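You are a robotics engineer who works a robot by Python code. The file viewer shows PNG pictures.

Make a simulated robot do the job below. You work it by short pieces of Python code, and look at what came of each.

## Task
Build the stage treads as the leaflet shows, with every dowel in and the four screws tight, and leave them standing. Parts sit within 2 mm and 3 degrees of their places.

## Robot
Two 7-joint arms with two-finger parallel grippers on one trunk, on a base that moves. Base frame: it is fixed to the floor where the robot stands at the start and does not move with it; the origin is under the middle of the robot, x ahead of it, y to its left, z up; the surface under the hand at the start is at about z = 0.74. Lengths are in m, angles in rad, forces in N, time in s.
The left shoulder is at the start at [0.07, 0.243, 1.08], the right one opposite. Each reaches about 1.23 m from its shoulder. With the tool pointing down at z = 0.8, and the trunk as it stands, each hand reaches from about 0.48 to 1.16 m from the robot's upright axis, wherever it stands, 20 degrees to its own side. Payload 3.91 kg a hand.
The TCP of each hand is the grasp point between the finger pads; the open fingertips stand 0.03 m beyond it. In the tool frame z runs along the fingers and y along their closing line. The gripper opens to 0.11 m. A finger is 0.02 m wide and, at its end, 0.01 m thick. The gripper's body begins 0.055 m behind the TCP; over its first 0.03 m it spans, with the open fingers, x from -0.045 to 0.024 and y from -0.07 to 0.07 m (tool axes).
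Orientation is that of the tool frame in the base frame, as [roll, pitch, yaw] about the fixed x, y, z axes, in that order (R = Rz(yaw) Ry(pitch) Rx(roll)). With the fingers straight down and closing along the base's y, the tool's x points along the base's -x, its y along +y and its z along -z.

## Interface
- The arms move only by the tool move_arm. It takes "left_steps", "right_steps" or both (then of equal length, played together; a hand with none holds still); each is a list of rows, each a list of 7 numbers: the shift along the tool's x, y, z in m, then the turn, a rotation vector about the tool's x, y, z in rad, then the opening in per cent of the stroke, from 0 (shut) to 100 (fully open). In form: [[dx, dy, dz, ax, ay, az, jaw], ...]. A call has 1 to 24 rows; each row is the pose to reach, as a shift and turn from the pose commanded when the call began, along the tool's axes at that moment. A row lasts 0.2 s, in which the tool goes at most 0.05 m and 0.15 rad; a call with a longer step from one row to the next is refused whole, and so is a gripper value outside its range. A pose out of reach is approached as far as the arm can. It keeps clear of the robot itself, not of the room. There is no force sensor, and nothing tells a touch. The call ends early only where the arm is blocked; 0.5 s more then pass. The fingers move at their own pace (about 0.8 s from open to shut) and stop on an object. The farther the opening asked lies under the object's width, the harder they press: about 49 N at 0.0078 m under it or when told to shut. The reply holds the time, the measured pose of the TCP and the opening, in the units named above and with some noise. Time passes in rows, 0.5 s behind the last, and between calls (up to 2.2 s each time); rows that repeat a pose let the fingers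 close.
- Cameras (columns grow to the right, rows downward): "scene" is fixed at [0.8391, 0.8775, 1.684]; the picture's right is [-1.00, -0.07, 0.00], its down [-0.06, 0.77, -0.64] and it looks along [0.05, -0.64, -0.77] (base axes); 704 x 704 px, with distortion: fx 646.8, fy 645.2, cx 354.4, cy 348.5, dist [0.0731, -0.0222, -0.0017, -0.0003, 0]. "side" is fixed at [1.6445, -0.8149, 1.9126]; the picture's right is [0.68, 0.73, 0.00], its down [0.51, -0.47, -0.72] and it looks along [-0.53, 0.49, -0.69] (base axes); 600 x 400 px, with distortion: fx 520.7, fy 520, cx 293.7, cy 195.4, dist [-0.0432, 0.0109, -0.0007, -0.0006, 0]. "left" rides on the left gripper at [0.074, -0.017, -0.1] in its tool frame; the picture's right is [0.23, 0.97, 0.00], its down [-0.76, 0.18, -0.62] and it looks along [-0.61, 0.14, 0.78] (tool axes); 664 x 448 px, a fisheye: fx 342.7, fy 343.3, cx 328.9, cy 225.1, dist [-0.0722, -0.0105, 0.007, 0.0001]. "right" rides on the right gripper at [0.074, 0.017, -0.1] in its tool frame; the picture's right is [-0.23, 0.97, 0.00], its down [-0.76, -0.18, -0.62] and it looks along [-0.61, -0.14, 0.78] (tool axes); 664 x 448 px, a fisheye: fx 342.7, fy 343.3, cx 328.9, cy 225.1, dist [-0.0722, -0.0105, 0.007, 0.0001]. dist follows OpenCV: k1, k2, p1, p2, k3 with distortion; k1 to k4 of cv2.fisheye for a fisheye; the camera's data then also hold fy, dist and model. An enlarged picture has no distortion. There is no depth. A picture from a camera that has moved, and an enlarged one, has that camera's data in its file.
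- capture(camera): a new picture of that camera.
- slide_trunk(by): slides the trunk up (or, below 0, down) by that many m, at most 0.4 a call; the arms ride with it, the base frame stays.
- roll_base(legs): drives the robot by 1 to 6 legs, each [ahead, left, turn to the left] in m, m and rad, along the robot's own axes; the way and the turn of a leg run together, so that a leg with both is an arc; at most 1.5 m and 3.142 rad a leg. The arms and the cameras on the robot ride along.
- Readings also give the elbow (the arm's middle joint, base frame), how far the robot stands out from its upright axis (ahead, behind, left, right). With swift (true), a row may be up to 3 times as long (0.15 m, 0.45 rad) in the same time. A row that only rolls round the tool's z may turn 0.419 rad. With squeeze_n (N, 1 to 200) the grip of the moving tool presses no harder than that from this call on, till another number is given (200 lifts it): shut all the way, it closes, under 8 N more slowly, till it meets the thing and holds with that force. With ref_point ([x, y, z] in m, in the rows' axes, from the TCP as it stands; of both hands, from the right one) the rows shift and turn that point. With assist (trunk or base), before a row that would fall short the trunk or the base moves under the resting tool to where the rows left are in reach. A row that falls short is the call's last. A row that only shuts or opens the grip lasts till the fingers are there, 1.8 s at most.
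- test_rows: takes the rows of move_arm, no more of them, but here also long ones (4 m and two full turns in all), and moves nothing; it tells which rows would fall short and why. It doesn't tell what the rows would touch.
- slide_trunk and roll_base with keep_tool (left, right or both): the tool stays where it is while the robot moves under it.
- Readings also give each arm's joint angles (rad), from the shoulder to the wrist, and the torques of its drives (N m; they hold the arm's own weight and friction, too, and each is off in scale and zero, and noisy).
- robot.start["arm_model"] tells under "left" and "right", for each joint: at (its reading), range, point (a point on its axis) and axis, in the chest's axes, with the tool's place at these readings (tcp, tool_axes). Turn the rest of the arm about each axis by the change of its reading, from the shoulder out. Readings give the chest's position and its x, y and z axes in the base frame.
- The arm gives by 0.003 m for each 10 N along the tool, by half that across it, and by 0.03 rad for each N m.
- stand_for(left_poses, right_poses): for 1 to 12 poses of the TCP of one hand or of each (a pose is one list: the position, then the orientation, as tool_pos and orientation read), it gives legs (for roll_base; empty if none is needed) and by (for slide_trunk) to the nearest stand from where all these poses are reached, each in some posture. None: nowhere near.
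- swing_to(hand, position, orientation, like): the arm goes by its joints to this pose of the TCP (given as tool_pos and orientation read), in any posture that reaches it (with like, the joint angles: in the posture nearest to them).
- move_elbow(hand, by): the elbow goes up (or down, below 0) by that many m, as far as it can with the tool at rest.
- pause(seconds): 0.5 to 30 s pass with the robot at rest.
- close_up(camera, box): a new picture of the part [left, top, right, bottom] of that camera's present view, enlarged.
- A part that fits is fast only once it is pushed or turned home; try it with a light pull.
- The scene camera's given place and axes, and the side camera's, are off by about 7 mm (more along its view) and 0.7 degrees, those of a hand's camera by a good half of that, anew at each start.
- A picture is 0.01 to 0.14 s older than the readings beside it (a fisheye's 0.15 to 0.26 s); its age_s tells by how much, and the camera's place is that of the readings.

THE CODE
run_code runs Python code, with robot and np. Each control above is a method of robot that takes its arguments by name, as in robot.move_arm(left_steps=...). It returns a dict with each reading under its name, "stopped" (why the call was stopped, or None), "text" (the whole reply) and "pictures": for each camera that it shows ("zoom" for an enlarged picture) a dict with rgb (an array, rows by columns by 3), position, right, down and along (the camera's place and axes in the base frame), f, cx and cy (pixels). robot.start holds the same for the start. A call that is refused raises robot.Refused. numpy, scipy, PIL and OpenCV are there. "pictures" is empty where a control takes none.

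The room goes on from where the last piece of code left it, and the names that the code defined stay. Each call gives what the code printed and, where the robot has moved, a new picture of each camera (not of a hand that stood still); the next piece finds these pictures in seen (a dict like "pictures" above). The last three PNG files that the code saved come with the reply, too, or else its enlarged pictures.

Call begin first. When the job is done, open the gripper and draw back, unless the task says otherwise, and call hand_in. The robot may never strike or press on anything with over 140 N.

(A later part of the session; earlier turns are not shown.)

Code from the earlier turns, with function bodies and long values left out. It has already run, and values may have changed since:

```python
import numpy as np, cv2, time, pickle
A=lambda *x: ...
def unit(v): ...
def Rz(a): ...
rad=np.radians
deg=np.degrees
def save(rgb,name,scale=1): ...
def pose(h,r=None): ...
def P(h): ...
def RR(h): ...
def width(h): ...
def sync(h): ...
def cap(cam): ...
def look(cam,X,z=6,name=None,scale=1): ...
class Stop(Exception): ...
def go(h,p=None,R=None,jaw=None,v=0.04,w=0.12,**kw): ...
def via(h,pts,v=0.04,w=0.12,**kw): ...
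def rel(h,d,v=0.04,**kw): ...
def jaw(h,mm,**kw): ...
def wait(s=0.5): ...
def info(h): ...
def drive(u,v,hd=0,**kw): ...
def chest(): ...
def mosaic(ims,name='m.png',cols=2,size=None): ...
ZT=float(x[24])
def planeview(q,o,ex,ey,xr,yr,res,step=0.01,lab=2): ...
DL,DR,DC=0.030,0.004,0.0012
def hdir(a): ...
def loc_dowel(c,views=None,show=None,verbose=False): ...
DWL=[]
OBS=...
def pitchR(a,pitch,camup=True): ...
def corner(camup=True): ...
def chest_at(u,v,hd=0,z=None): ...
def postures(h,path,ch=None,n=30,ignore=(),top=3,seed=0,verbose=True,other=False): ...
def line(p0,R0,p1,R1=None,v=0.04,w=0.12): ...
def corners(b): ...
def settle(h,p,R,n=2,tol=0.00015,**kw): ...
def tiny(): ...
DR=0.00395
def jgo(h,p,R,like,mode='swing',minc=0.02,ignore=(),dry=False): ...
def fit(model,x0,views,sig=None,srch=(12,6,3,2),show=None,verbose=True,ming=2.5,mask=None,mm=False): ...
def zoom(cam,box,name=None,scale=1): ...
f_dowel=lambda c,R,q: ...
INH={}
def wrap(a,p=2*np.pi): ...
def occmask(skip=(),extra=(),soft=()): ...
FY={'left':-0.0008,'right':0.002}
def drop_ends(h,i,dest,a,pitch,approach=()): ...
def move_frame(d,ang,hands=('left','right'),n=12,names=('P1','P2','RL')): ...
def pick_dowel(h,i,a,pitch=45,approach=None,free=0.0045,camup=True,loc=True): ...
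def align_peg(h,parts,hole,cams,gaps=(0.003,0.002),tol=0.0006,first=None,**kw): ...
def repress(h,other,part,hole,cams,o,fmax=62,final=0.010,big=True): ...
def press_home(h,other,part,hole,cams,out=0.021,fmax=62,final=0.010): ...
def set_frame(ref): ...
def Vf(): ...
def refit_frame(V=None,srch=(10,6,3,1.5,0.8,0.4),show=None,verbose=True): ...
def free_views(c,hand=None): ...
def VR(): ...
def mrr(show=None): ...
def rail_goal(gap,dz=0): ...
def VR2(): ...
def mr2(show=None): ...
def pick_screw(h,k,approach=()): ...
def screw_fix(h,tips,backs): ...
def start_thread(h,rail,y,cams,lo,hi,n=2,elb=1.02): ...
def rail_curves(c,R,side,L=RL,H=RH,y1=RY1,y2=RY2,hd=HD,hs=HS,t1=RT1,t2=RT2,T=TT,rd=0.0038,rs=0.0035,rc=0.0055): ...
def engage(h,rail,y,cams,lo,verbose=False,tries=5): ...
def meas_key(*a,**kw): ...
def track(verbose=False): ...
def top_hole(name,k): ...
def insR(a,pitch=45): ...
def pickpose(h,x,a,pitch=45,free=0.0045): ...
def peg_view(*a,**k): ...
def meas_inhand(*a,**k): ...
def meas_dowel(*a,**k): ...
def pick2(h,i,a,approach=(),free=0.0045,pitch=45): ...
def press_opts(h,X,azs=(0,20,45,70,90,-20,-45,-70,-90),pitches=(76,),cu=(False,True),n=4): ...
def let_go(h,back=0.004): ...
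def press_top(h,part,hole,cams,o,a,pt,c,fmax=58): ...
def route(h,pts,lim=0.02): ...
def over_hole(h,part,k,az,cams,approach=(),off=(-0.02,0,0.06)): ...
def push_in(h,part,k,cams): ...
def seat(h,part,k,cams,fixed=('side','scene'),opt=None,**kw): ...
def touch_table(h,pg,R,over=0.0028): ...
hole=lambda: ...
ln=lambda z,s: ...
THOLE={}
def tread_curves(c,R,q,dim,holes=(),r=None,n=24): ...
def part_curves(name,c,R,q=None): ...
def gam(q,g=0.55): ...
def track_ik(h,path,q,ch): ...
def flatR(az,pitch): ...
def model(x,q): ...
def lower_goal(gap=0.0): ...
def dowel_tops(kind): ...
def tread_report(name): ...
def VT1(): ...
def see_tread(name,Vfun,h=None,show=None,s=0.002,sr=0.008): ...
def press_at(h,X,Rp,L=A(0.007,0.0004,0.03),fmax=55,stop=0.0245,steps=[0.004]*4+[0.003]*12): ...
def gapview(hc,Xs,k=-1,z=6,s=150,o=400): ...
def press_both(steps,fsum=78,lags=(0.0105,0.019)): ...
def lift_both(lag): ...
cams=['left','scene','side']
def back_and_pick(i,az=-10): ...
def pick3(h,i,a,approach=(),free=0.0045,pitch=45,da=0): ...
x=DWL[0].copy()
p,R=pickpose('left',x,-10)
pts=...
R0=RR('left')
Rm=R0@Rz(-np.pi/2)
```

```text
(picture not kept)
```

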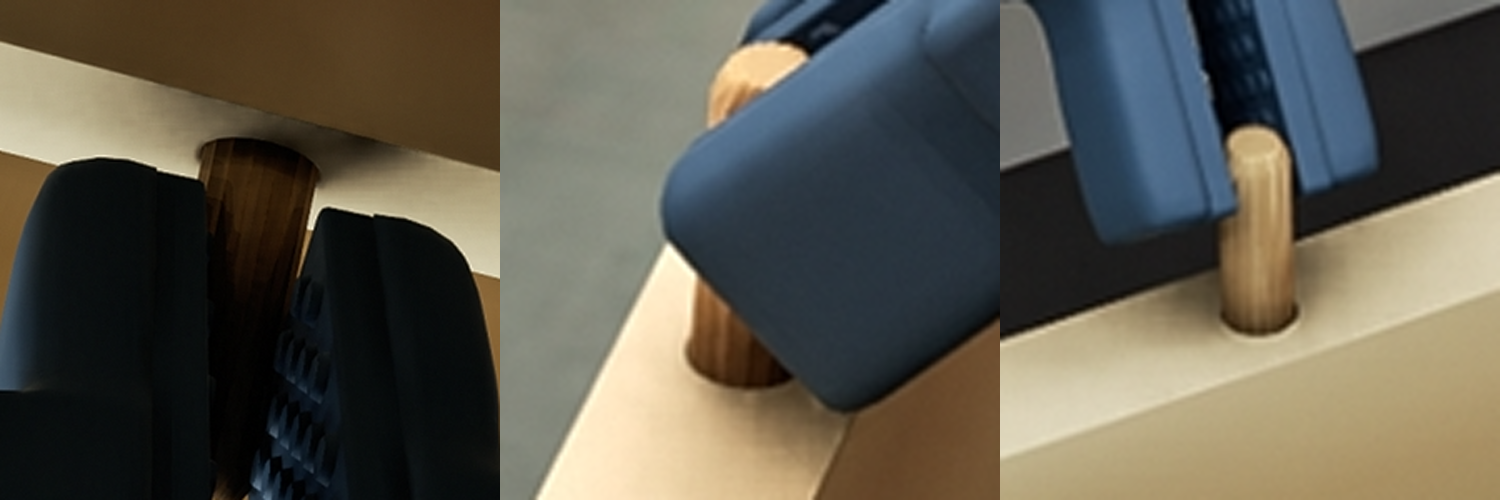

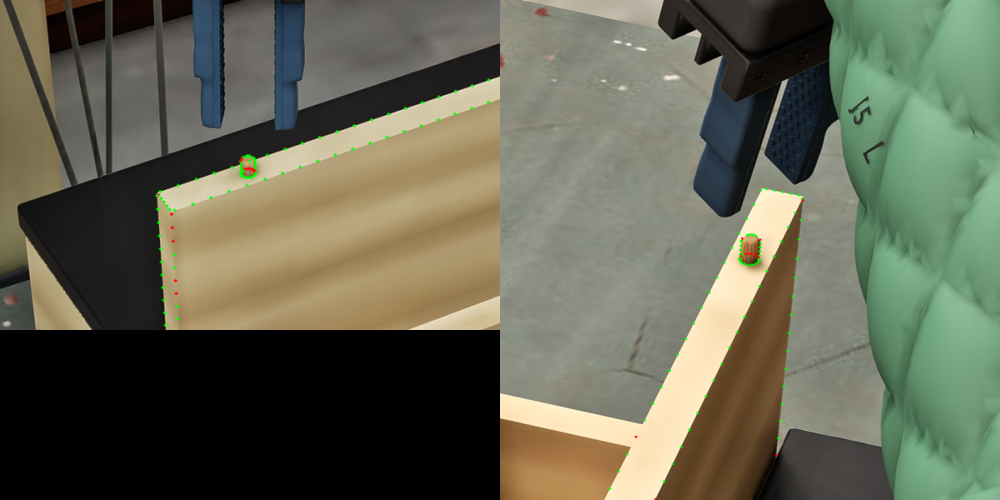

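```python
tiny()
via('left',[(P('left')+A(0,0,0.05),None),(A(0.76,0.62,1.14),pitchR(0,70,False))])
wait(0.6); x=loc_dowel(DWL[8]); print(x[:2],deg(x[2]),DWL[8]); info('right')
H=top_hole('P1',0)[0]; Ri=insR(10)
for az in (26,):
  p,R=pickpose('right',DWL[8],az)
  for ch in (chest(),chest_at(0.03,0.05,0,1.43)):
    for sg in (1,-1):
      Rm=R@Rz(sg*np.pi/2); a=A(0.72,-0.34,1.06); b=A(0.85,-0.05,1.14)
      path=[(p,R,18)]+line(p,R,p+A(0,0,0.15))+line(p+A(0,0,0.15),R,a,Rm)+line(a,Rm,b,Ri)+line(b,Ri,H+A(-0.02,0,0.1),Ri)+line(H+A(-0.02,0,0.1),Ri,H+A(-0.02,0,0.04),Ri)
      print(az,ch[0].round(2),sg); postures('right',path,ch,top=2)
```

```text
[ 0.5972 -0.3635] 25.924439063888766 [ 0.5972 -0.3635  0.4528]
right p [ 0.7189 -0.1431  1.145 ] z [ 0.106  0.02  -0.994] x [-0.976 -0.188 -0.108] w 0.1 err [ 1.3 -2.  -2. ] [ 2.  0. -1.] q [ 1.32  1.16 -1.46  2.06 -1.8   1.42 -2.41] elb [ 0.35 -0.52  1.38]
26 [0.04 0.2  1.44] 1
 1.17 [ 0.    1.31 -0.88  1.68 -0.91 -0.01 -1.16] -> [ 0.62  0.29 -0.64  1.67  0.23 -1.31  0.52] marg 0.47 j4 j6 0.02 clr 0.080 self 0.18 jump 0.37
 1.13 [ 0.07  1.32 -0.97  1.68 -1.39 -0.03 -0.66] -> [ 0.71  0.39 -0.8   1.67  0.3  -1.27  0.66] marg 0.47 j4 j6 0.05 clr 0.100 self 0.21 jump 0.48
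26 [0.04 0.2  1.44] -1
 1.62 [-0.26  0.29  0.5   1.68  1.03 -1.11  2.1 ] -> [ 0.7   0.38 -0.78  1.67  0.3  -1.27  0.65] marg 0.48 j4 j6 1.12 clr 0.098 self 0.06 jump 0.08
 1.59 [-0.39  0.59  0.24  1.68  1.21 -0.79  2.29] -> [ 0.77  0.43 -0.9   1.67  0.35 -1.24  0.74] marg 0.46 j7 j6 0.80 clr 0.114 self 0.14 jump 0.09
26 [0.04 0.05 1.43] 1
 1.34 [ 0.78  1.24 -1.8   1.87 -0.56 -0.36 -1.36] -> [ 1.07  0.3  -1.32  1.53  0.41 -1.22  1.08] marg 0.36 j4 j6 0.37 clr 0.125 self 0.25 jump 0.17
 1.32 [ 0.56  1.25 -1.54  1.87 -0.42 -0.33 -1.55] -> [ 0.94  0.25 -1.13  1.53  0.32 -1.27  0.94] marg 0.36 j4 j6 0.34 clr 0.119 self 0.23 jump 0.17
26 [0.04 0.05 1.43] -1
 1.19 [-0.36  0.34  0.2   1.87 -2.28  0.9  -0.71] -> [ 0.95  0.26 -1.15  1.53 -2.81  1.27 -2.19] marg 0.05 j5 j6 0.91 clr 0.120 self 0.08 jump 0.08
 1.18 [-0.29  0.11  0.38  1.87  0.8  -1.09  2.24] -> [ 0.82  0.19 -0.95  1.53  0.22 -1.31  0.8 ] marg 0.36 j4 j6 1.10 clr 0.107 self 0.01 jump 0.08
at 4068 s; pictures: scene, left, side, t.png
```

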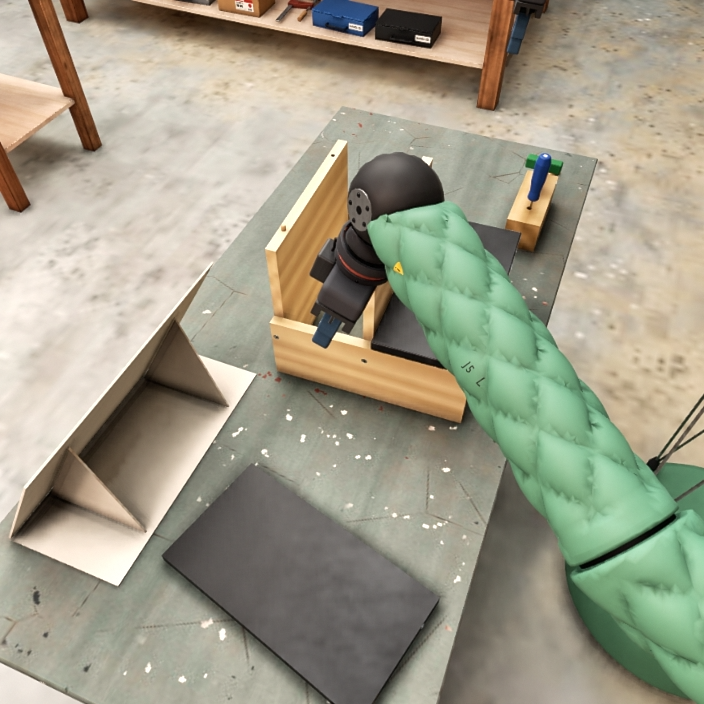

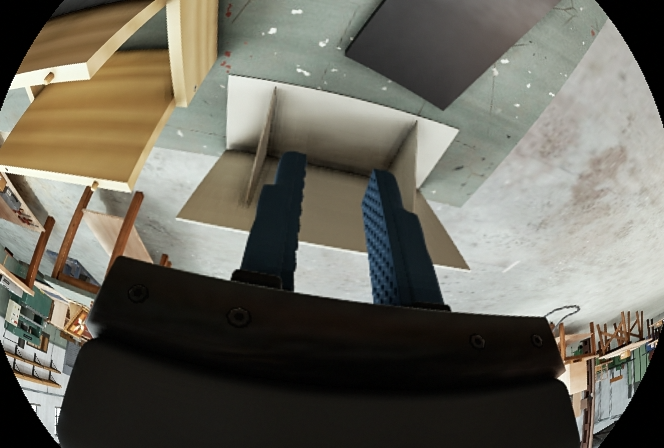

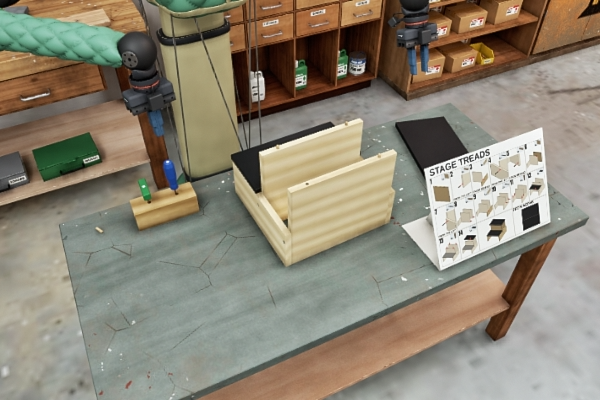

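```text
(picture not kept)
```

```python
tiny()
via('left',[(A(0.62,0.82,1.05),None)])
drive(0.03,0.03)
p,R=pickpose('right',DWL[8],26)
like=[0.78,1.24,-1.8,1.87,-0.56,-0.36,-1.36]
jgo('right',A(0.66,-0.46,1.02),R,like,dry=True); info('right')
```

```text
base [ 0.0323  0.0259 -0.0048]
[ 1.66  1.49 -2.27  2.07  0.77 -0.3  -2.52] 26 {}
right p [ 0.7126 -0.3262  1.1463] z [ 0.105  0.014 -0.994] x [-0.979 -0.176 -0.106] w 0.1 err [0. 0. 0.] [0. 0. 0.] q [ 1.32  1.16 -1.46  2.05 -1.8   1.42 -2.42] elb [ 0.34 -0.7   1.38]
at 4072 s; pictures: scene, right, left, side, t.png
```

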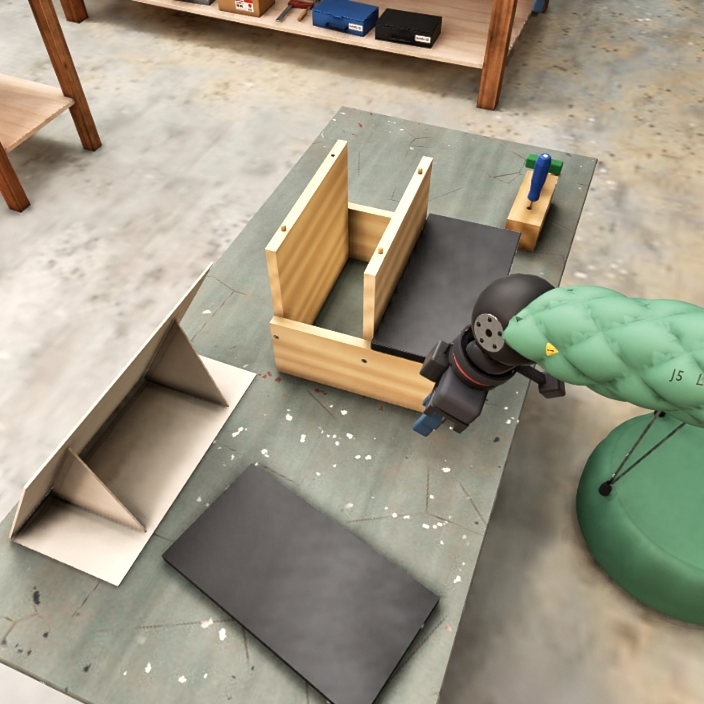

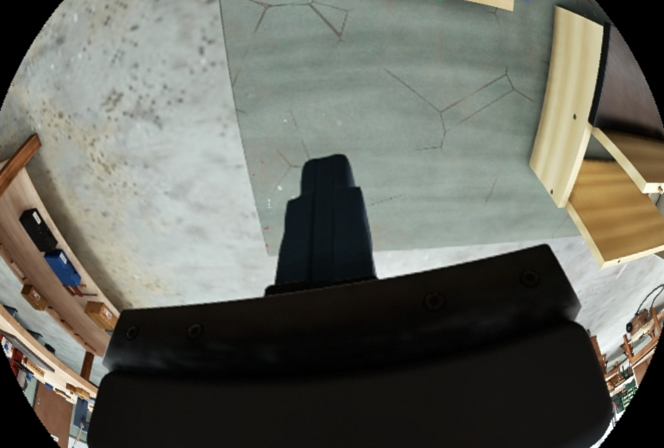

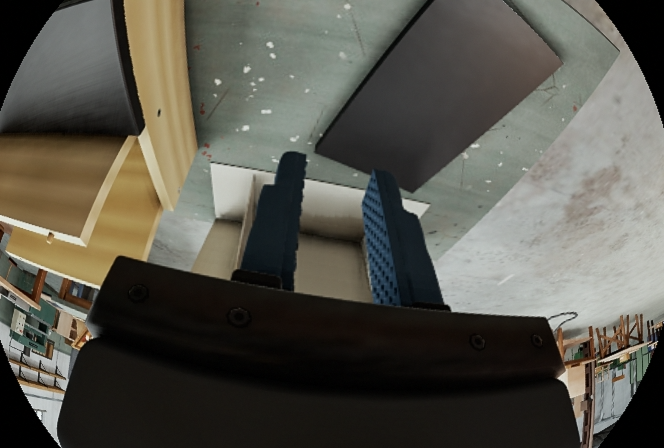

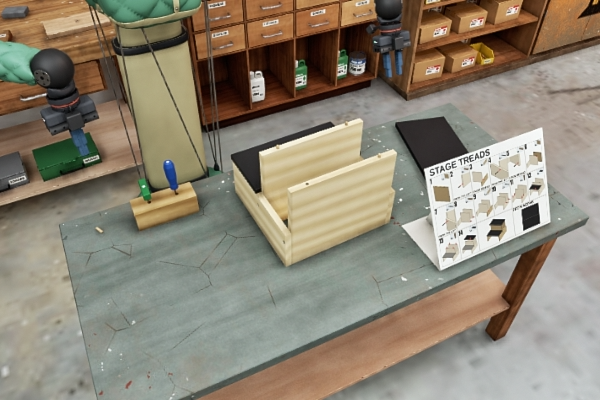

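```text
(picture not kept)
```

```python
Rs=pitchR(rad(10),62); a0=A(0.66,-0.46,1.0)
path=[(a0,Rs,18)]+line(a0,Rs,p+A(0,-0.02,0.10),pitchR(rad(20),52))+line(p+A(0,-0.02,0.10),pitchR(rad(20),52),p+A(0,0,0.035),R)+line(p+A(0,0,0.035),R,p)
o=postures('right',path,top=8,n=60)
```

```text
1.48 [-0.05  0.52  0.21  2.05 -2.51  1.55 -0.08] -> [-0.38  0.38  0.13  1.89 -2.32  0.85 -0.62] marg 0.36 j5 j6 0.85 clr 0.125 self 0.09 jump 0.12
 1.38 [ 0.59  1.39 -1.06  2.05  0.9  -0.83 -2.48] -> [ 0.16  1.19 -1.06  1.89 -0.07 -0.33 -2.04] marg 0.41 j4 j6 0.33 clr 0.125 self 0.27 jump 0.15
 1.37 [ 1.42  1.4  -1.98  2.05  0.88 -0.71 -2.34] -> [ 0.77  1.22 -1.8   1.89 -0.51 -0.4  -1.4 ] marg 0.41 j4 j6 0.40 clr 0.125 self 0.28 jump 0.24
 1.36 [ 0.94  1.41 -1.45  2.05  0.89 -0.78 -2.42] -> [ 0.43  1.22 -1.39  1.89 -0.3  -0.35 -1.72] marg 0.41 j4 j6 0.35 clr 0.125 self 0.27 jump 0.21
 1.21 [ 0.03  1.21 -0.37  2.05 -2.26  1.02  0.48] -> [-0.22  1.   -0.51  1.89 -2.67  0.39  0.34] marg 0.19 j5 j6 0.39 clr 0.125 self 0.23 jump 0.11
 1.16 [ 0.01  1.19 -0.32  2.05  0.88 -1.04 -2.69] -> [-0.25  0.98 -0.47  1.89  0.51 -0.4  -2.86] marg 0.14 j7 j6 0.40 clr 0.125 self 0.23 jump 0.12
 1.13 [ 1.8   1.34 -2.42  2.05  0.85 -0.63 -2.23] -> [ 0.96  1.19 -2.04  1.89 -0.61 -0.45 -1.24] marg 0.15 j3 j6 0.44 clr 0.125 self 0.28 jump 0.24
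 1.03 [ 0.02  0.28  0.35  2.05  0.48 -1.69  2.83] -> [-0.32  0.13  0.32  1.89  0.78 -1.05  2.29] marg 0.17 j7 j6 1.05 clr 0.125 self 0.02 jump 0.11
at 4072 s; pictures: none, as the robot has not moved
```

```python
tiny()
jgo('right',a0,Rs,[0.94,1.41,-1.45,2.05,0.89,-0.78,-2.42]); info('right')
ap=[(p+A(0,-0.02,0.10),pitchR(rad(20),52),18)]
route('right',ap+[(p+A(0,0,0.035),R),(p,R)])
pick2('right',8,26,approach=ap); info('right')
wait(0.6); mosaic([look('right',P('right')+RR('right')@INH['right'][0],3),look('side',P('right'),6)],'m.png',2,size=500)
```

```text
right p [ 0.6604 -0.4607  0.9992] z [ 0.461  0.082 -0.884] x [0.87  0.158 0.468] w 0.1 err [ 0.4 -0.7 -0.8] [-2.  1.  4.] q [ 0.96  1.42 -1.46  2.07  0.88 -0.78 -2.41] elb [ 0.19 -0.75  1.37]
route {('finger', 'table'): (-0.0006, 7)} [ 0.45  1.22 -1.41  1.89 -0.29 -0.36 -1.73] marg 0.41 j6 0.36
hand view [1.6 0.4] 1.2
touch dz 0.6 lag 3.2 F 8 grip 6.2 6.2
(array([0.0015, 0.0007, 0.0358]), array([0.7003, 0.    , 0.7139]))
right p [ 0.5753 -0.375   0.8012] z [ 0.63   0.327 -0.705] x [0.626 0.324 0.71 ] w 6.2 err [-1.7 -0.1 -2.7] [ 0. -0.  2.] q [ 0.43  1.25 -1.35  1.94 -0.19 -0.35 -1.84] elb [ 0.19 -0.72  1.25]
at 4090 s; pictures: scene, right, side, t.png, m.png
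```

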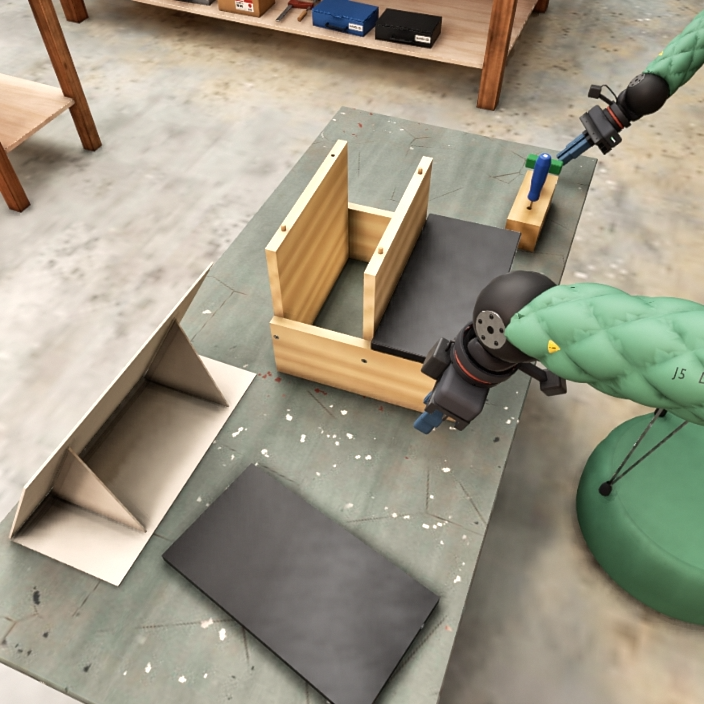

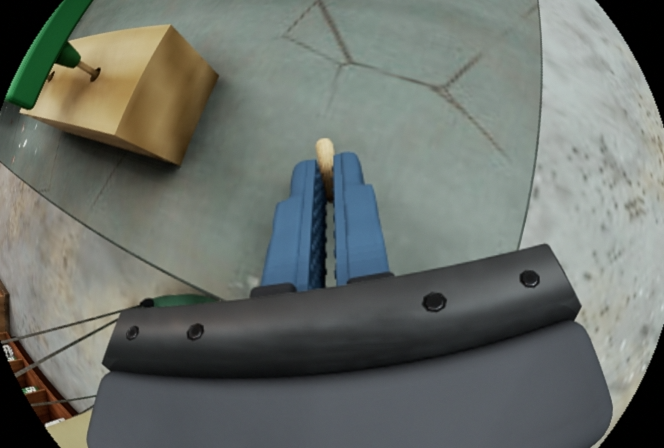

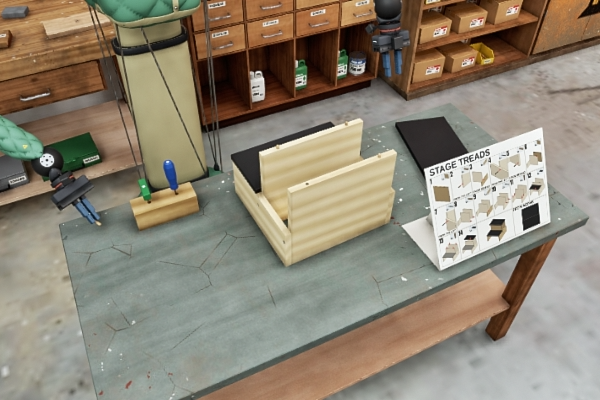

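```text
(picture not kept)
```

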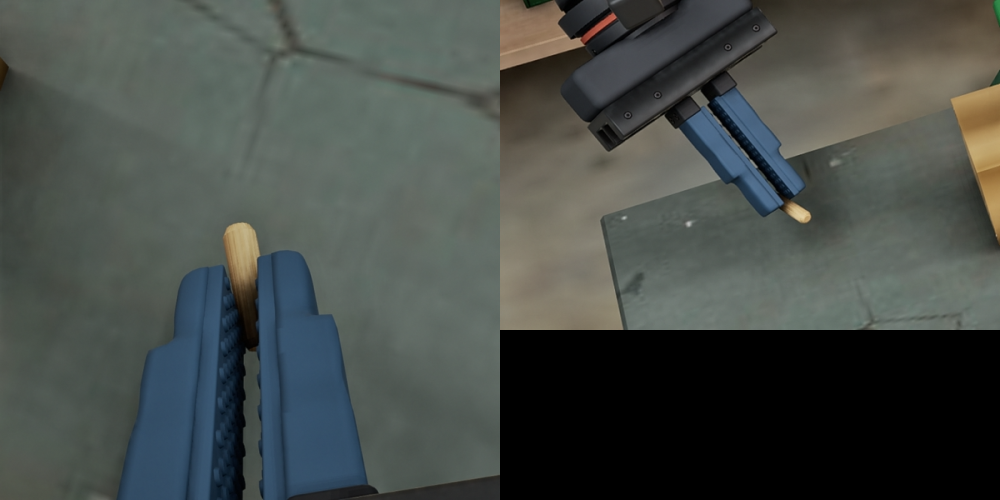

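```python
tiny()
Rs=pitchR(rad(5),58); Rm=Rs@Rz(np.pi/2); camsR=['right','scene','side']
ap=[(A(0.60,-0.40,0.86),pitchR(rad(15),54)),(A(0.68,-0.42,0.98),Rs),(A(0.76,-0.36,1.08),Rm),(A(0.86,-0.08,1.15),'R'),(A(0.90,0.12,1.15),'R')]
e=over_hole('right','P1',0,15,camsR,approach=ap)
```

```text
route {} [ 0.91  0.21 -1.02  1.59  0.35 -1.34  0.79] marg 0.45 j6 0.43
inhand [ 0.32 -0.32 34.66] [0.699 0.006 0.715] [(12, 14), (20, 25), (29, 33)]
tip-hole [ 0.95 -1.27  6.77] axis err [ 1. -1.  0.] inhand [ 0.2 -0.3 34.8]
tip-hole [-0.13  0.56  3.41] axis err [ 0. -3.  0.] inhand [ 0.2 -0.3 34.9]
right p [0.9391 0.1452 1.0659] z [ 0.677  0.172 -0.716] x [-0.691 -0.186 -0.698] w 6.2 err [0.8 1.2 2.5] [-0. -0. -3.] q [ 0.87  0.2  -1.02  1.52  0.3  -1.26  0.78] elb [ 0.52 -0.29  1.11]
at 4105 s; pictures: scene, right, side, f.png, a.png, m.png
```

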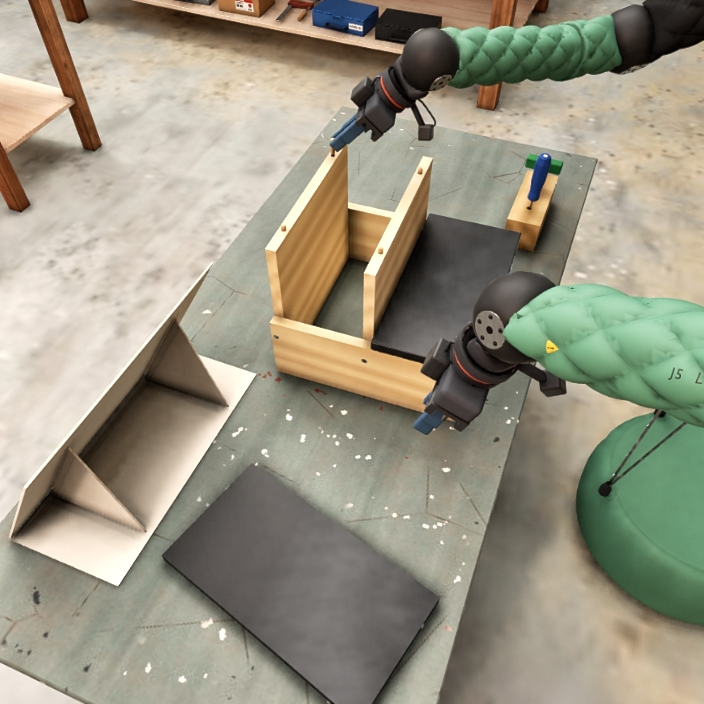

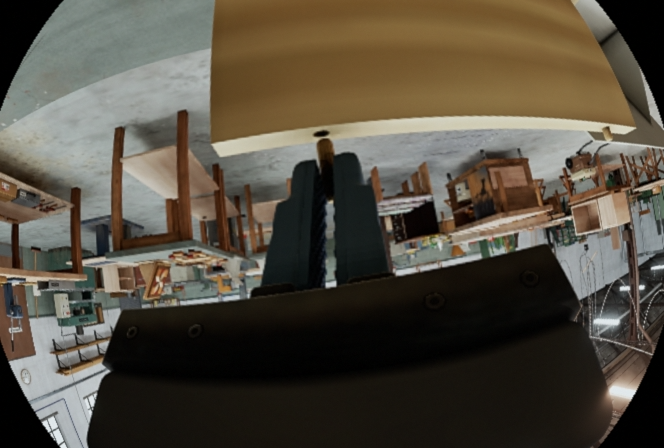

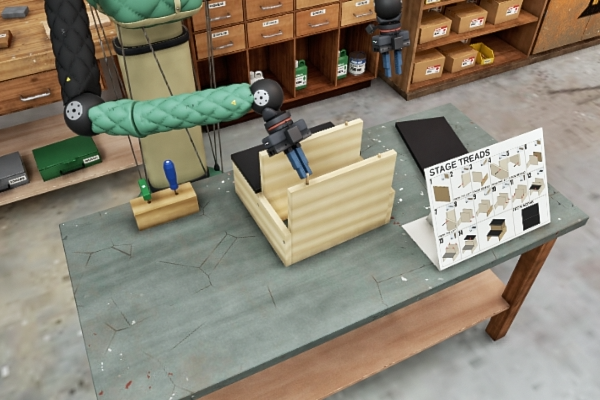

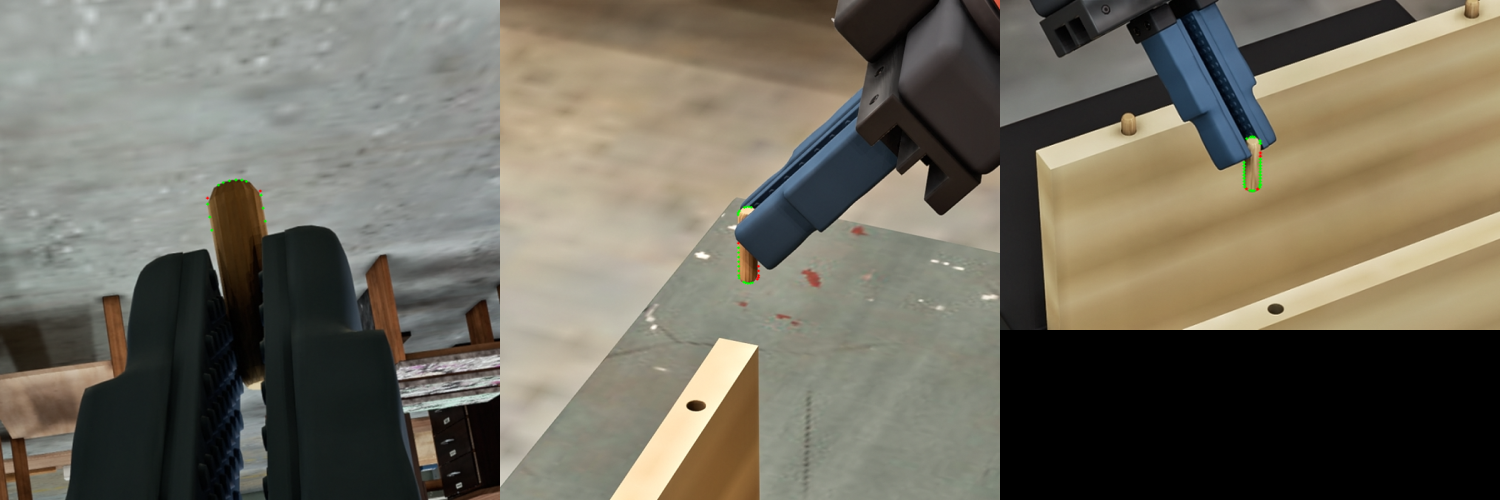

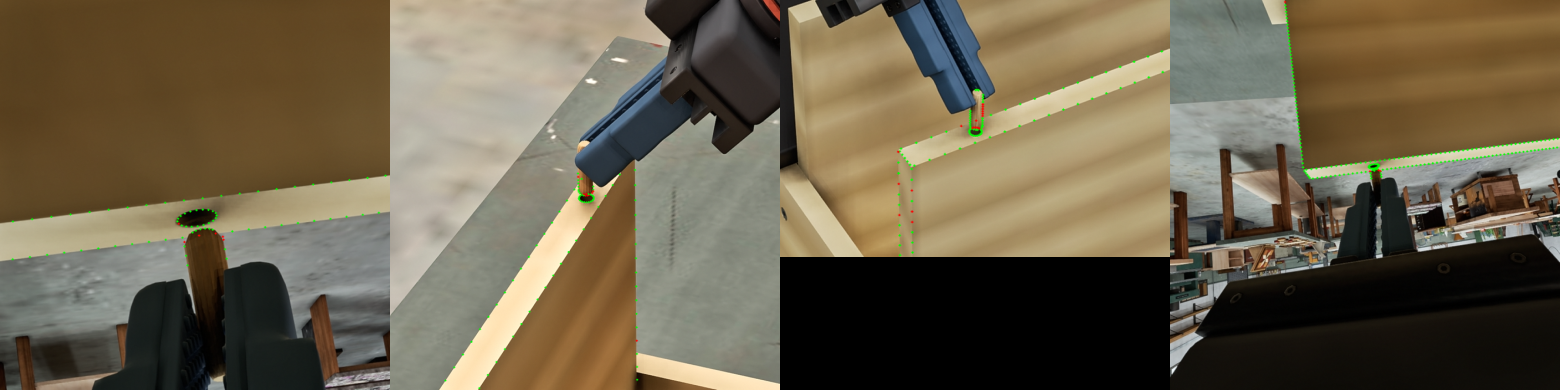

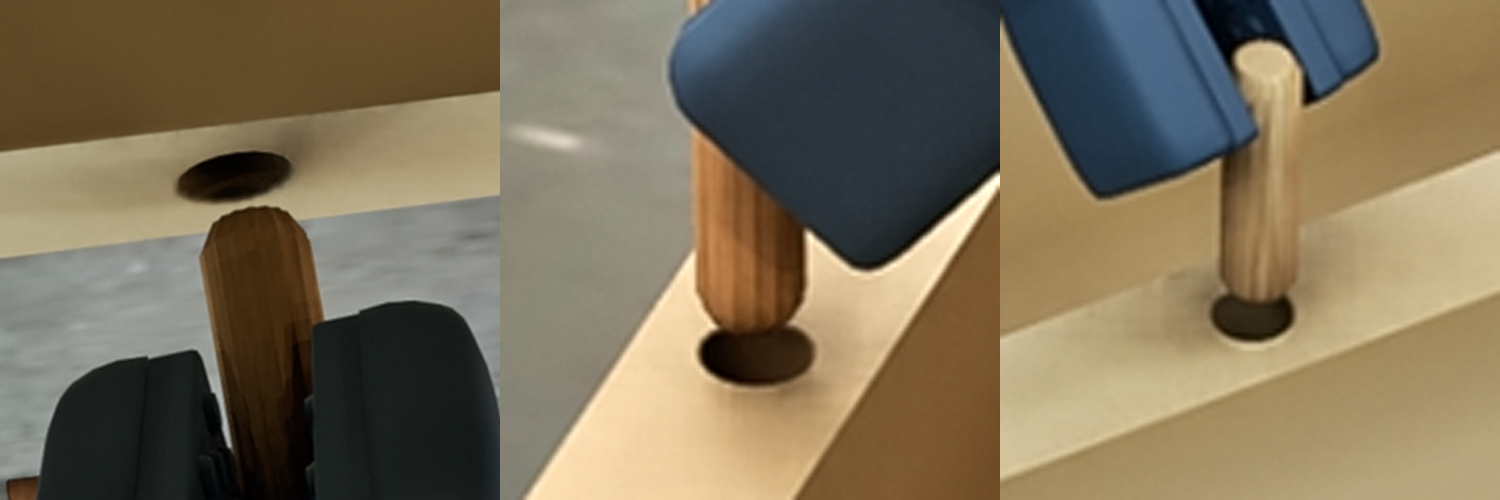

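```python
tiny()
rel('right',[0.0,-0.0006,-0.0012],safe=False)
tip,dax,H,hax=peg_view('right',f_dowel,0.015,['P1'],lambda:top_hole('P1',0),camsR,verbose=False)
d=(H-tip)*A(1,1,0)
if np.linalg.norm(d)>0.0004: rel('right',d*0.7,safe=False)
o=seat('right','P1',0,camsR,azs=(0,15,30),pitches=(76,),cu=(False,)); info('right')
```

```text
tip-hole [ 0.19 -0.19  1.67] axis err [ 0. -4.  0.] inhand [ 0.2 -0.3 35. ]
cmd:adv 2.0:3.4(0N) 4.0:4.8(3N) 6.0:5.3(5N) 8.0:6.4(7N) 10.0:8.2(9N) 12.0:8.8(8N) 14.0:9.8(12N) lateral [0.2 1.5 0. ]
tip-hole [-0.24 -0.27 -9.12] axis err [-5. -6.  0.] inhand [-0.1 -0.4 35.1]
dowel out 22.81 lateral [-0.2   0.03  0.  ] [(96, 102), (97, 105)]
(15, 76, False, np.float64(0.38), 0.0819, array([ 0.99,  0.07, -0.97,  1.21,  0.69, -1.59,  0.59]))
cmd:adv 4.0:0.6(4N) 8.0:2.0(10N) 12.0:3.0(13N) 16.0:4.7(18N) 19.0:6.2(19N) 22.0:6.6(22N) 25.0:9.2(26N) 28.0:10.4(26N) 31.0:12.0(33N) 34.0:14.2(35N) 37.0:15.5(35N) 40.0:15.3(42N) lateral [-3.5 -2.1  0. ]
tips over edge 11.0
dowel out 9.98 lateral [ 0.1  -0.12  0.  ] [(86, 91), (84, 95)]
right p [0.9591 0.1472 1.0895] z [ 0.231  0.059 -0.971] x [-0.938 -0.251 -0.239] w 28.3 err [ 2.  -1.   0.1] [-5.  5. -1.] q [ 1.02  0.07 -0.95  1.24  0.69 -1.64  0.59] elb [ 0.57 -0.22  1.17]
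at 4128 s; pictures: scene, right, side, t.png, a.png, f.png
```

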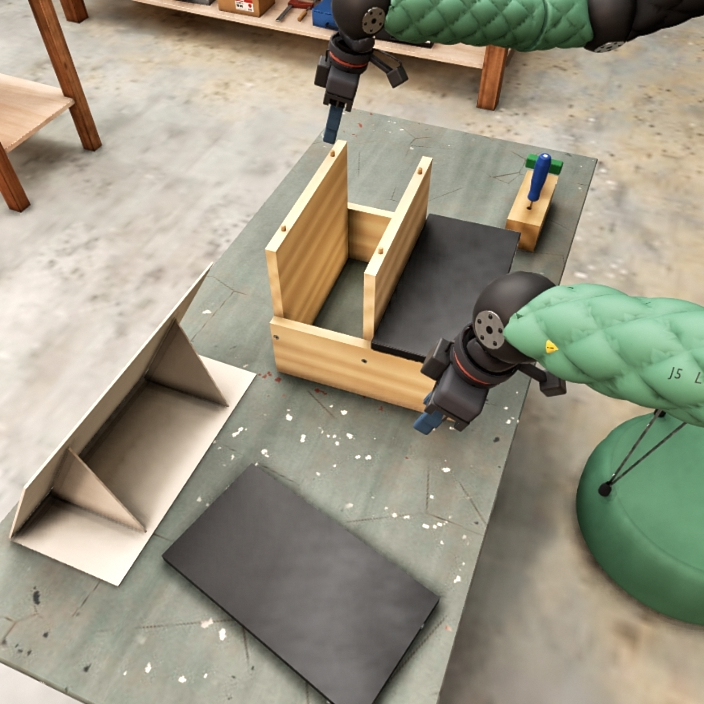

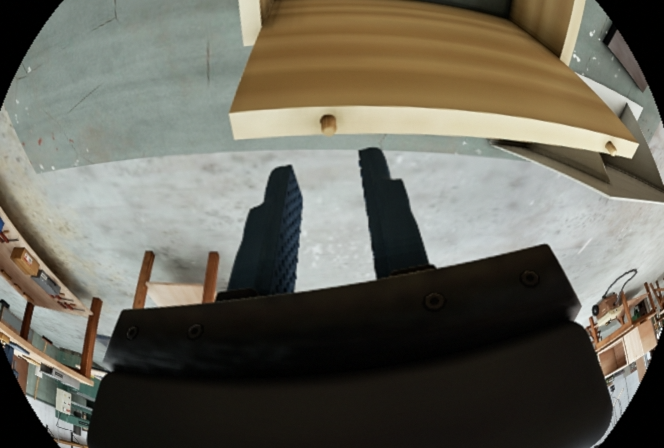

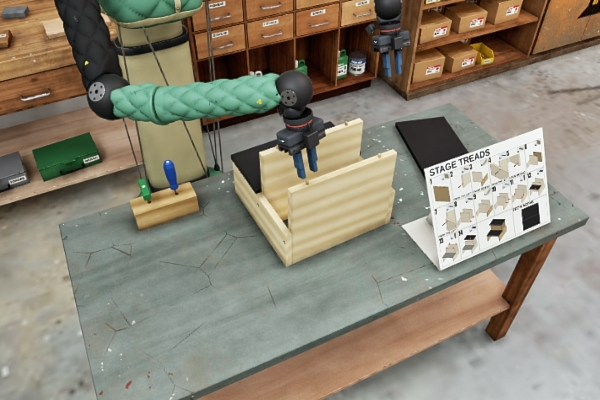

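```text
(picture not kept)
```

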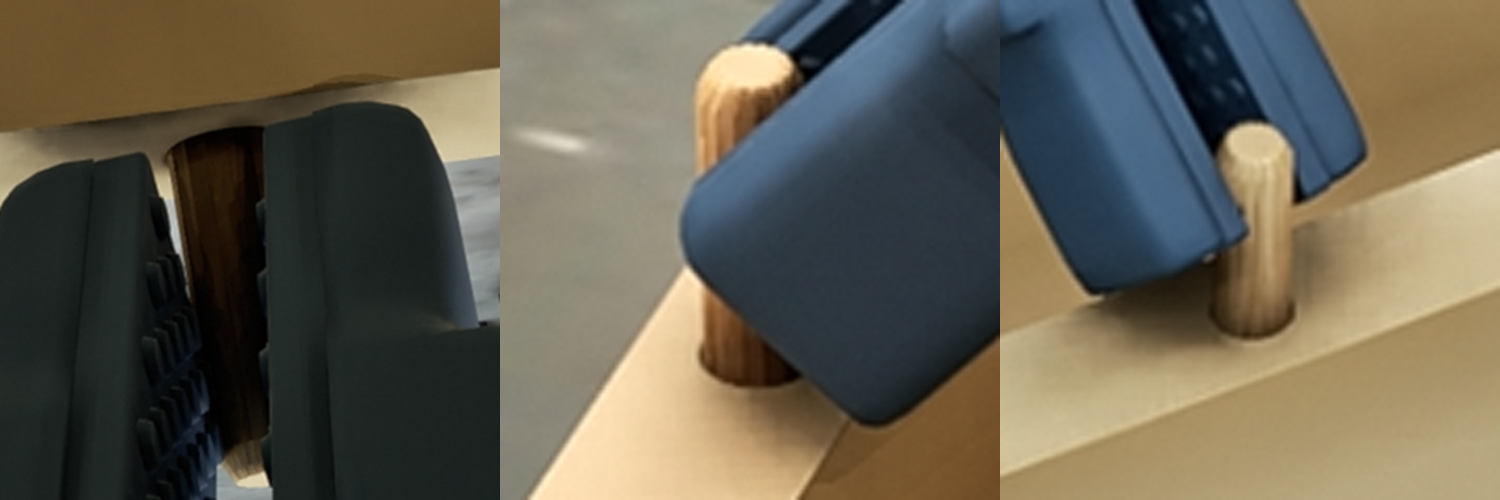

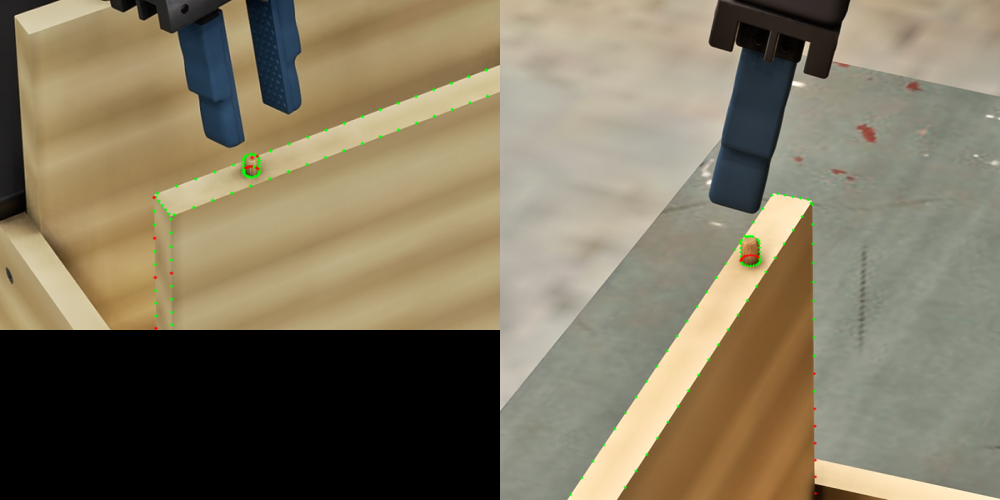

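```python
tiny()
res={}
for part,k in (('P1',0),('P1',1),('P2',1),('P2',0)):
    H,_=top_hole(part,k); R=pitchR(rad(25),50,False); pp=H+A(-0.012,-0.004,0.062)
    via('right',[(P('right')*A(1,1,0)+A(0,0,1.11),None,45),(A(pp[0],pp[1],1.11),R),(pp,R)])
    res[part,k]=meas_dowel(part,lambda:top_hole(part,k),0.010,['right','side','scene'],psig=(0.0015,0.004),osig=0.001,wide='right')[0]
via('right',[(P('right')+A(0,0,0.06),None),(A(0.72,-0.15,1.16),pitchR(rad(10),70,False))])
a=zoom('side',[425,205,505,270]); b=zoom('side',[470,195,550,260])
mosaic([a,b],'m.png',2,size=780)
```

```text
dowel out 10.27 lateral [-0.05  0.09  0.  ] [(71, 78), (86, 92), (75, 84), (209, 213)]
dowel out 10.24 lateral [ 0.02 -0.04  0.  ] [(68, 76), (81, 91), (57, 67), (133, 139)]
dowel out 10.42 lateral [-0.25  0.15  0.  ] [(68, 77), (83, 92), (44, 46), (177, 183)]
dowel out 10.22 lateral [-0.09 -0.29  0.  ] [(69, 80), (79, 89), (71, 73), (204, 208)]
at 4143 s; pictures: scene, right, side, t.png, m.png
```

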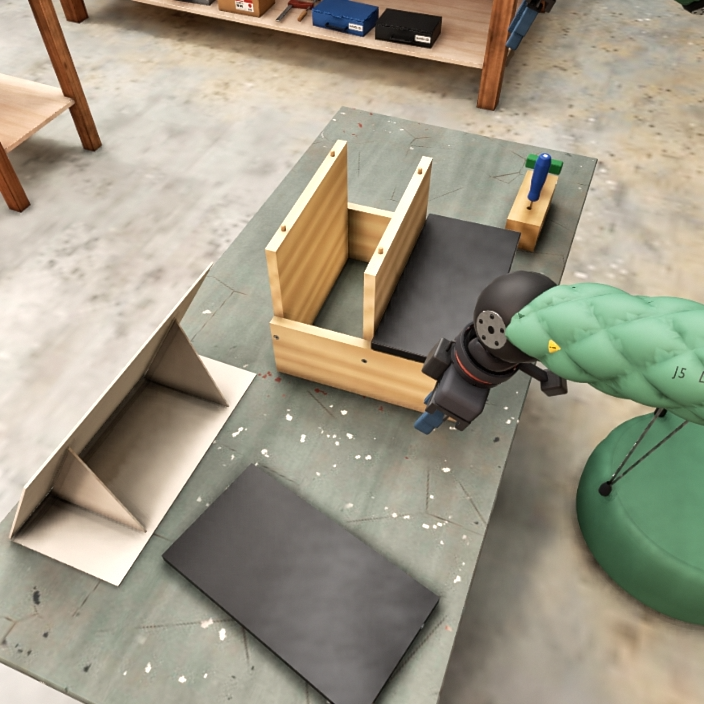

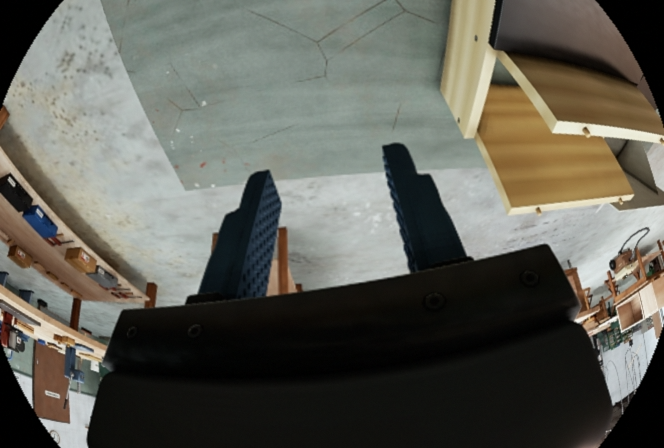

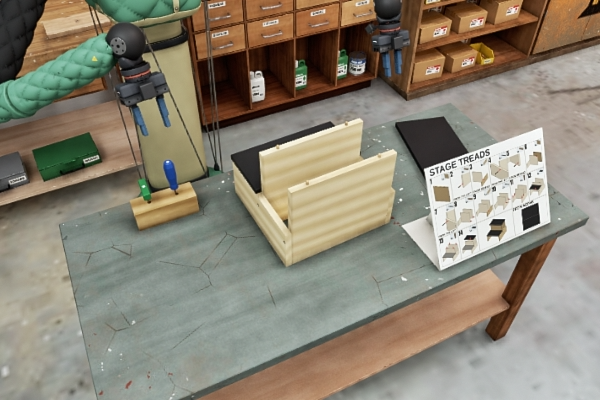

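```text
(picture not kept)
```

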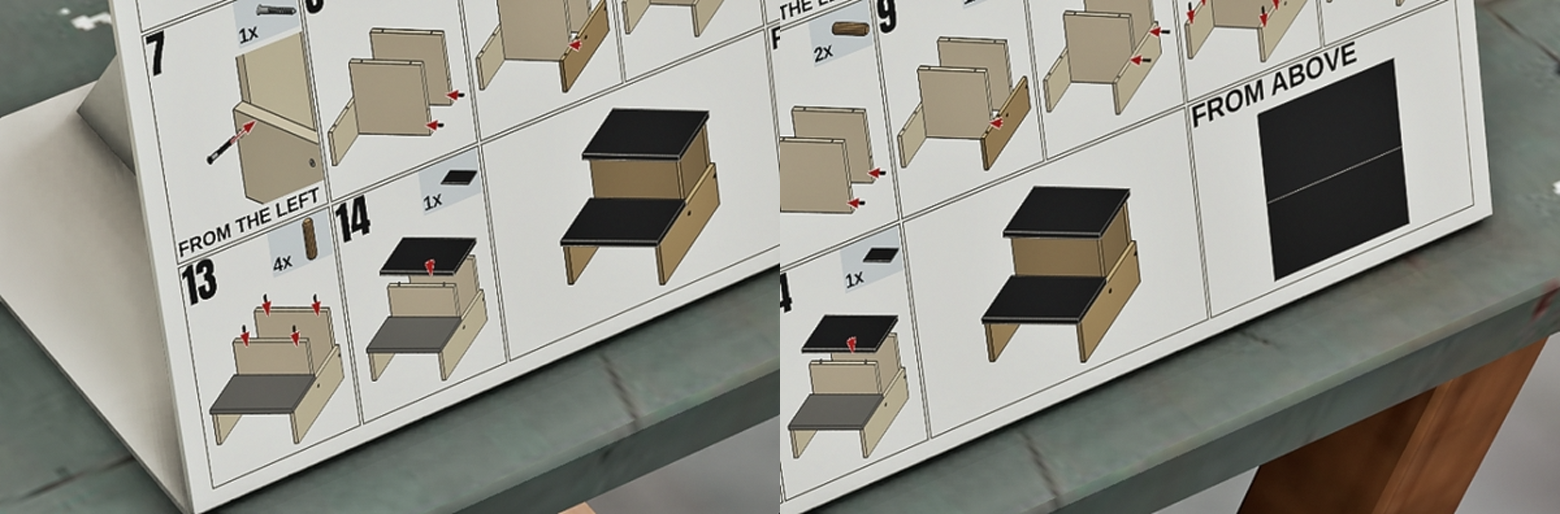

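```python
tiny()
open('/workdir/runs/start0/lib4.py','a').write('\n# pick3(h,i,a,approach,free,pitch,da) defined in session\n')
via('left',[(A(0.60,0.50,1.12),None)]); wait(0.6)
c,R,d=OBS['T2']; print(c,R.round(3),d,THOLE)
V=[look('scene',c,2.2),look('side',c,5),look('left',c,1.5)]
def mdl(x,q): return tread_curves(c+A(x[0],x[1],0),Rz(x[2])@R,q,(d[0]+x[3],d[1]+x[4],0.018),n=40)
x=fit(mdl,np.zeros(5),V[:2],sig=[.01,.01,.02,.005,.015],srch=(10,6,3,1.5,0.8),mm=True,show='f.png',mask=occmask(['T2']))
print((x*1000).round(1)); OBS['T2']=(c+A(x[0],x[1],0),Rz(x[2])@R,(0.3588,round(d[1]+x[4],4),0.018)); print(OBS['T2'],corners(OBS['T2'])[::2].round(3))
```

```text
[0.7608 0.7853 0.7484] [[ 0.964  0.265  0.   ]
 [-0.265  0.964  0.   ]
 [ 0.     0.     1.   ]] (0.359, 0.18, 0.018) {'T1': [(-0.1703, 0.0432), (-0.1703, -0.0515), (0.1703, 0.0432), (0.1703, -0.0515)]}
fit inliers [(115, 118), (60, 81)] sd [0.09 0.09 0.76 0.17 0.18]
[ 0.9 -1.1 -0.7 -0.9  2.3]
(array([0.7618, 0.7842, 0.7484]), array([[ 0.9642,  0.2653,  0.    ],
       [-0.2653,  0.9642,  0.    ],
       [ 0.    ,  0.    ,  1.    ]]), (0.3588, np.float64(0.1823), 0.018)) [[0.565 0.744 0.739]
 [0.613 0.92  0.739]
 [0.911 0.649 0.739]
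 [0.959 0.824 0.739]]
at 4145 s; pictures: scene, left, side, t.png, f.png
```

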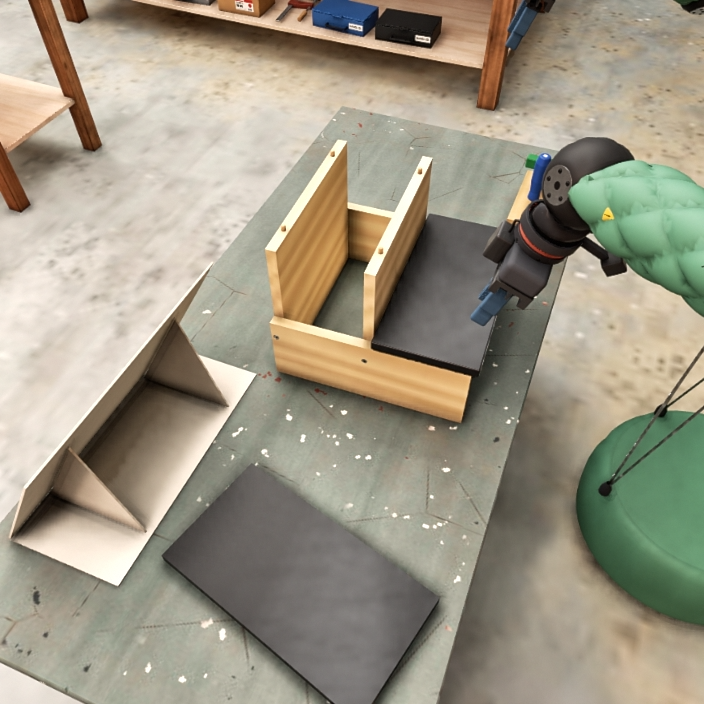

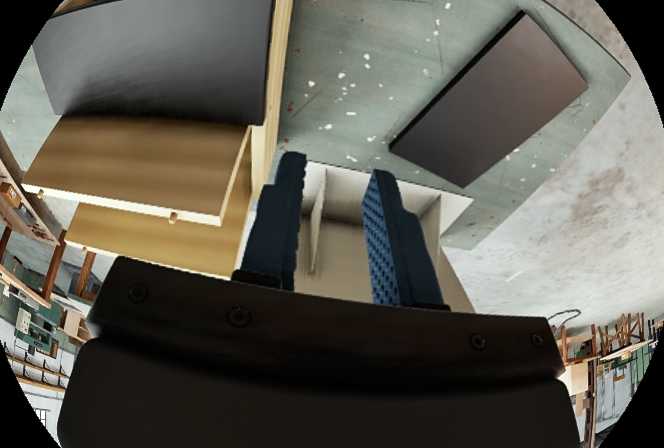

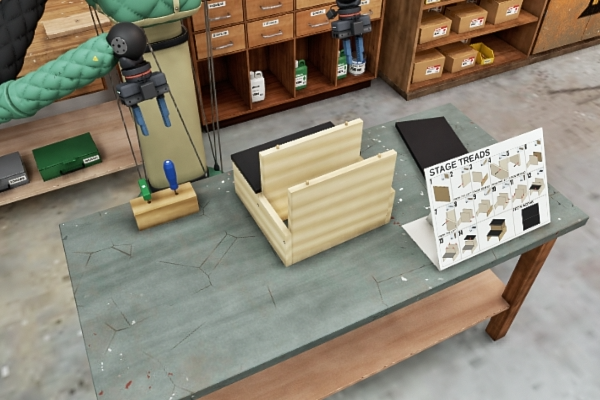

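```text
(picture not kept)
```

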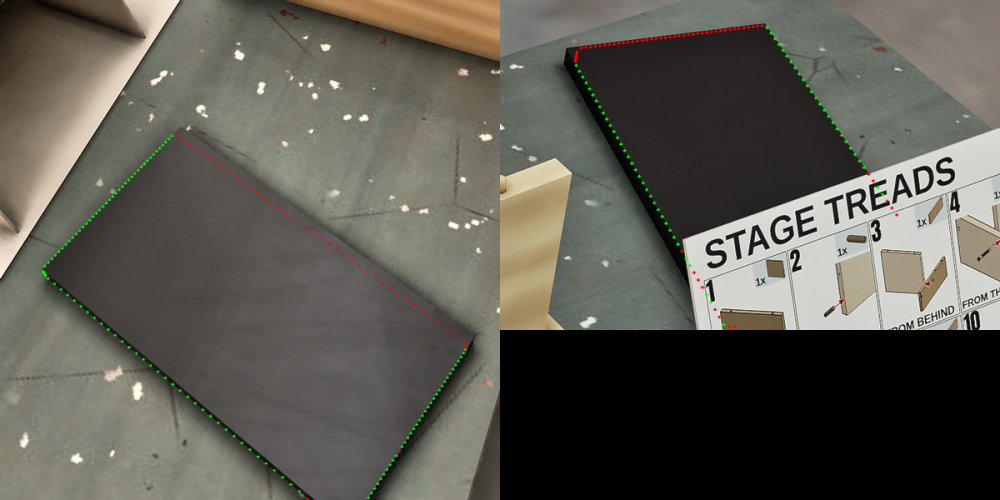

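```python
c,R,d=OBS['T2']; c=c-R[:,1]*0.0065; d=(0.3588,0.1953,0.018)
def mdl(x,q): return tread_curves(c+A(x[0],x[1],0),Rz(x[2])@R,q,(d[0]+x[3],d[1]+x[4],0.018),n=40)
x=fit(mdl,np.zeros(5),V[:2],sig=[.003,.003,.01,.002,.004],srch=(3,1.5,0.8),mm=True,show='f.png',mask=occmask(['T2']),ming=1.5)
print((x*1000).round(1)); OBS['T2']=(c+A(x[0],x[1],0),Rz(x[2])@R,(0.3588,round(float(d[1]+x[4]),4),0.018)); print(OBS['T2'],corners(OBS['T2'])[::2].round(3))
print(OBS['table'],OBS['leafbase'],OBS['ribs'])
S=cap('scene'); im=planeview(S,[0,0,ZT],[0,-1,0],[-1,0,0],(-1.08,-0.40),(-1.1,-0.45),0.0008,step=0.05,lab=1); save(im,'m.png')
```

```text
fit inliers [(151, 154), (76, 97)] sd [0.08 0.08 0.68 0.17 0.15]
[ 0.4  1.3  0.2 -0.7 -2.8]
(array([0.7604, 0.7792, 0.7484]), array([[ 0.9642,  0.2652,  0.    ],
       [-0.2652,  0.9642,  0.    ],
       [ 0.    ,  0.    ,  1.    ]]), (0.3588, 0.1925, 0.018)) [[0.562 0.734 0.739]
 [0.613 0.92  0.739]
 [0.908 0.639 0.739]
 [0.959 0.824 0.739]]
(array([0.868 , 0.272 , 0.7194]), array([[ 0.9999,  0.0145,  0.    ],
       [-0.0145,  0.9999, -0.    ],
       [-0.    ,  0.    ,  1.    ]]), (0.7, 1.485, 0.04)) (array([1.088 , 0.668 , 0.7424]), array([[1., 0., 0.],
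       [0., 1., 0.],
       [0., 0., 1.]]), (0.19, 0.425, 0.006)) (array([1.07, 0.67, 0.84]), array([[1., 0., 0.],
       [0., 1., 0.],
       [0., 0., 1.]]), (0.09, 0.27, 0.2))
at 4145 s; pictures: f.png, m.png
```

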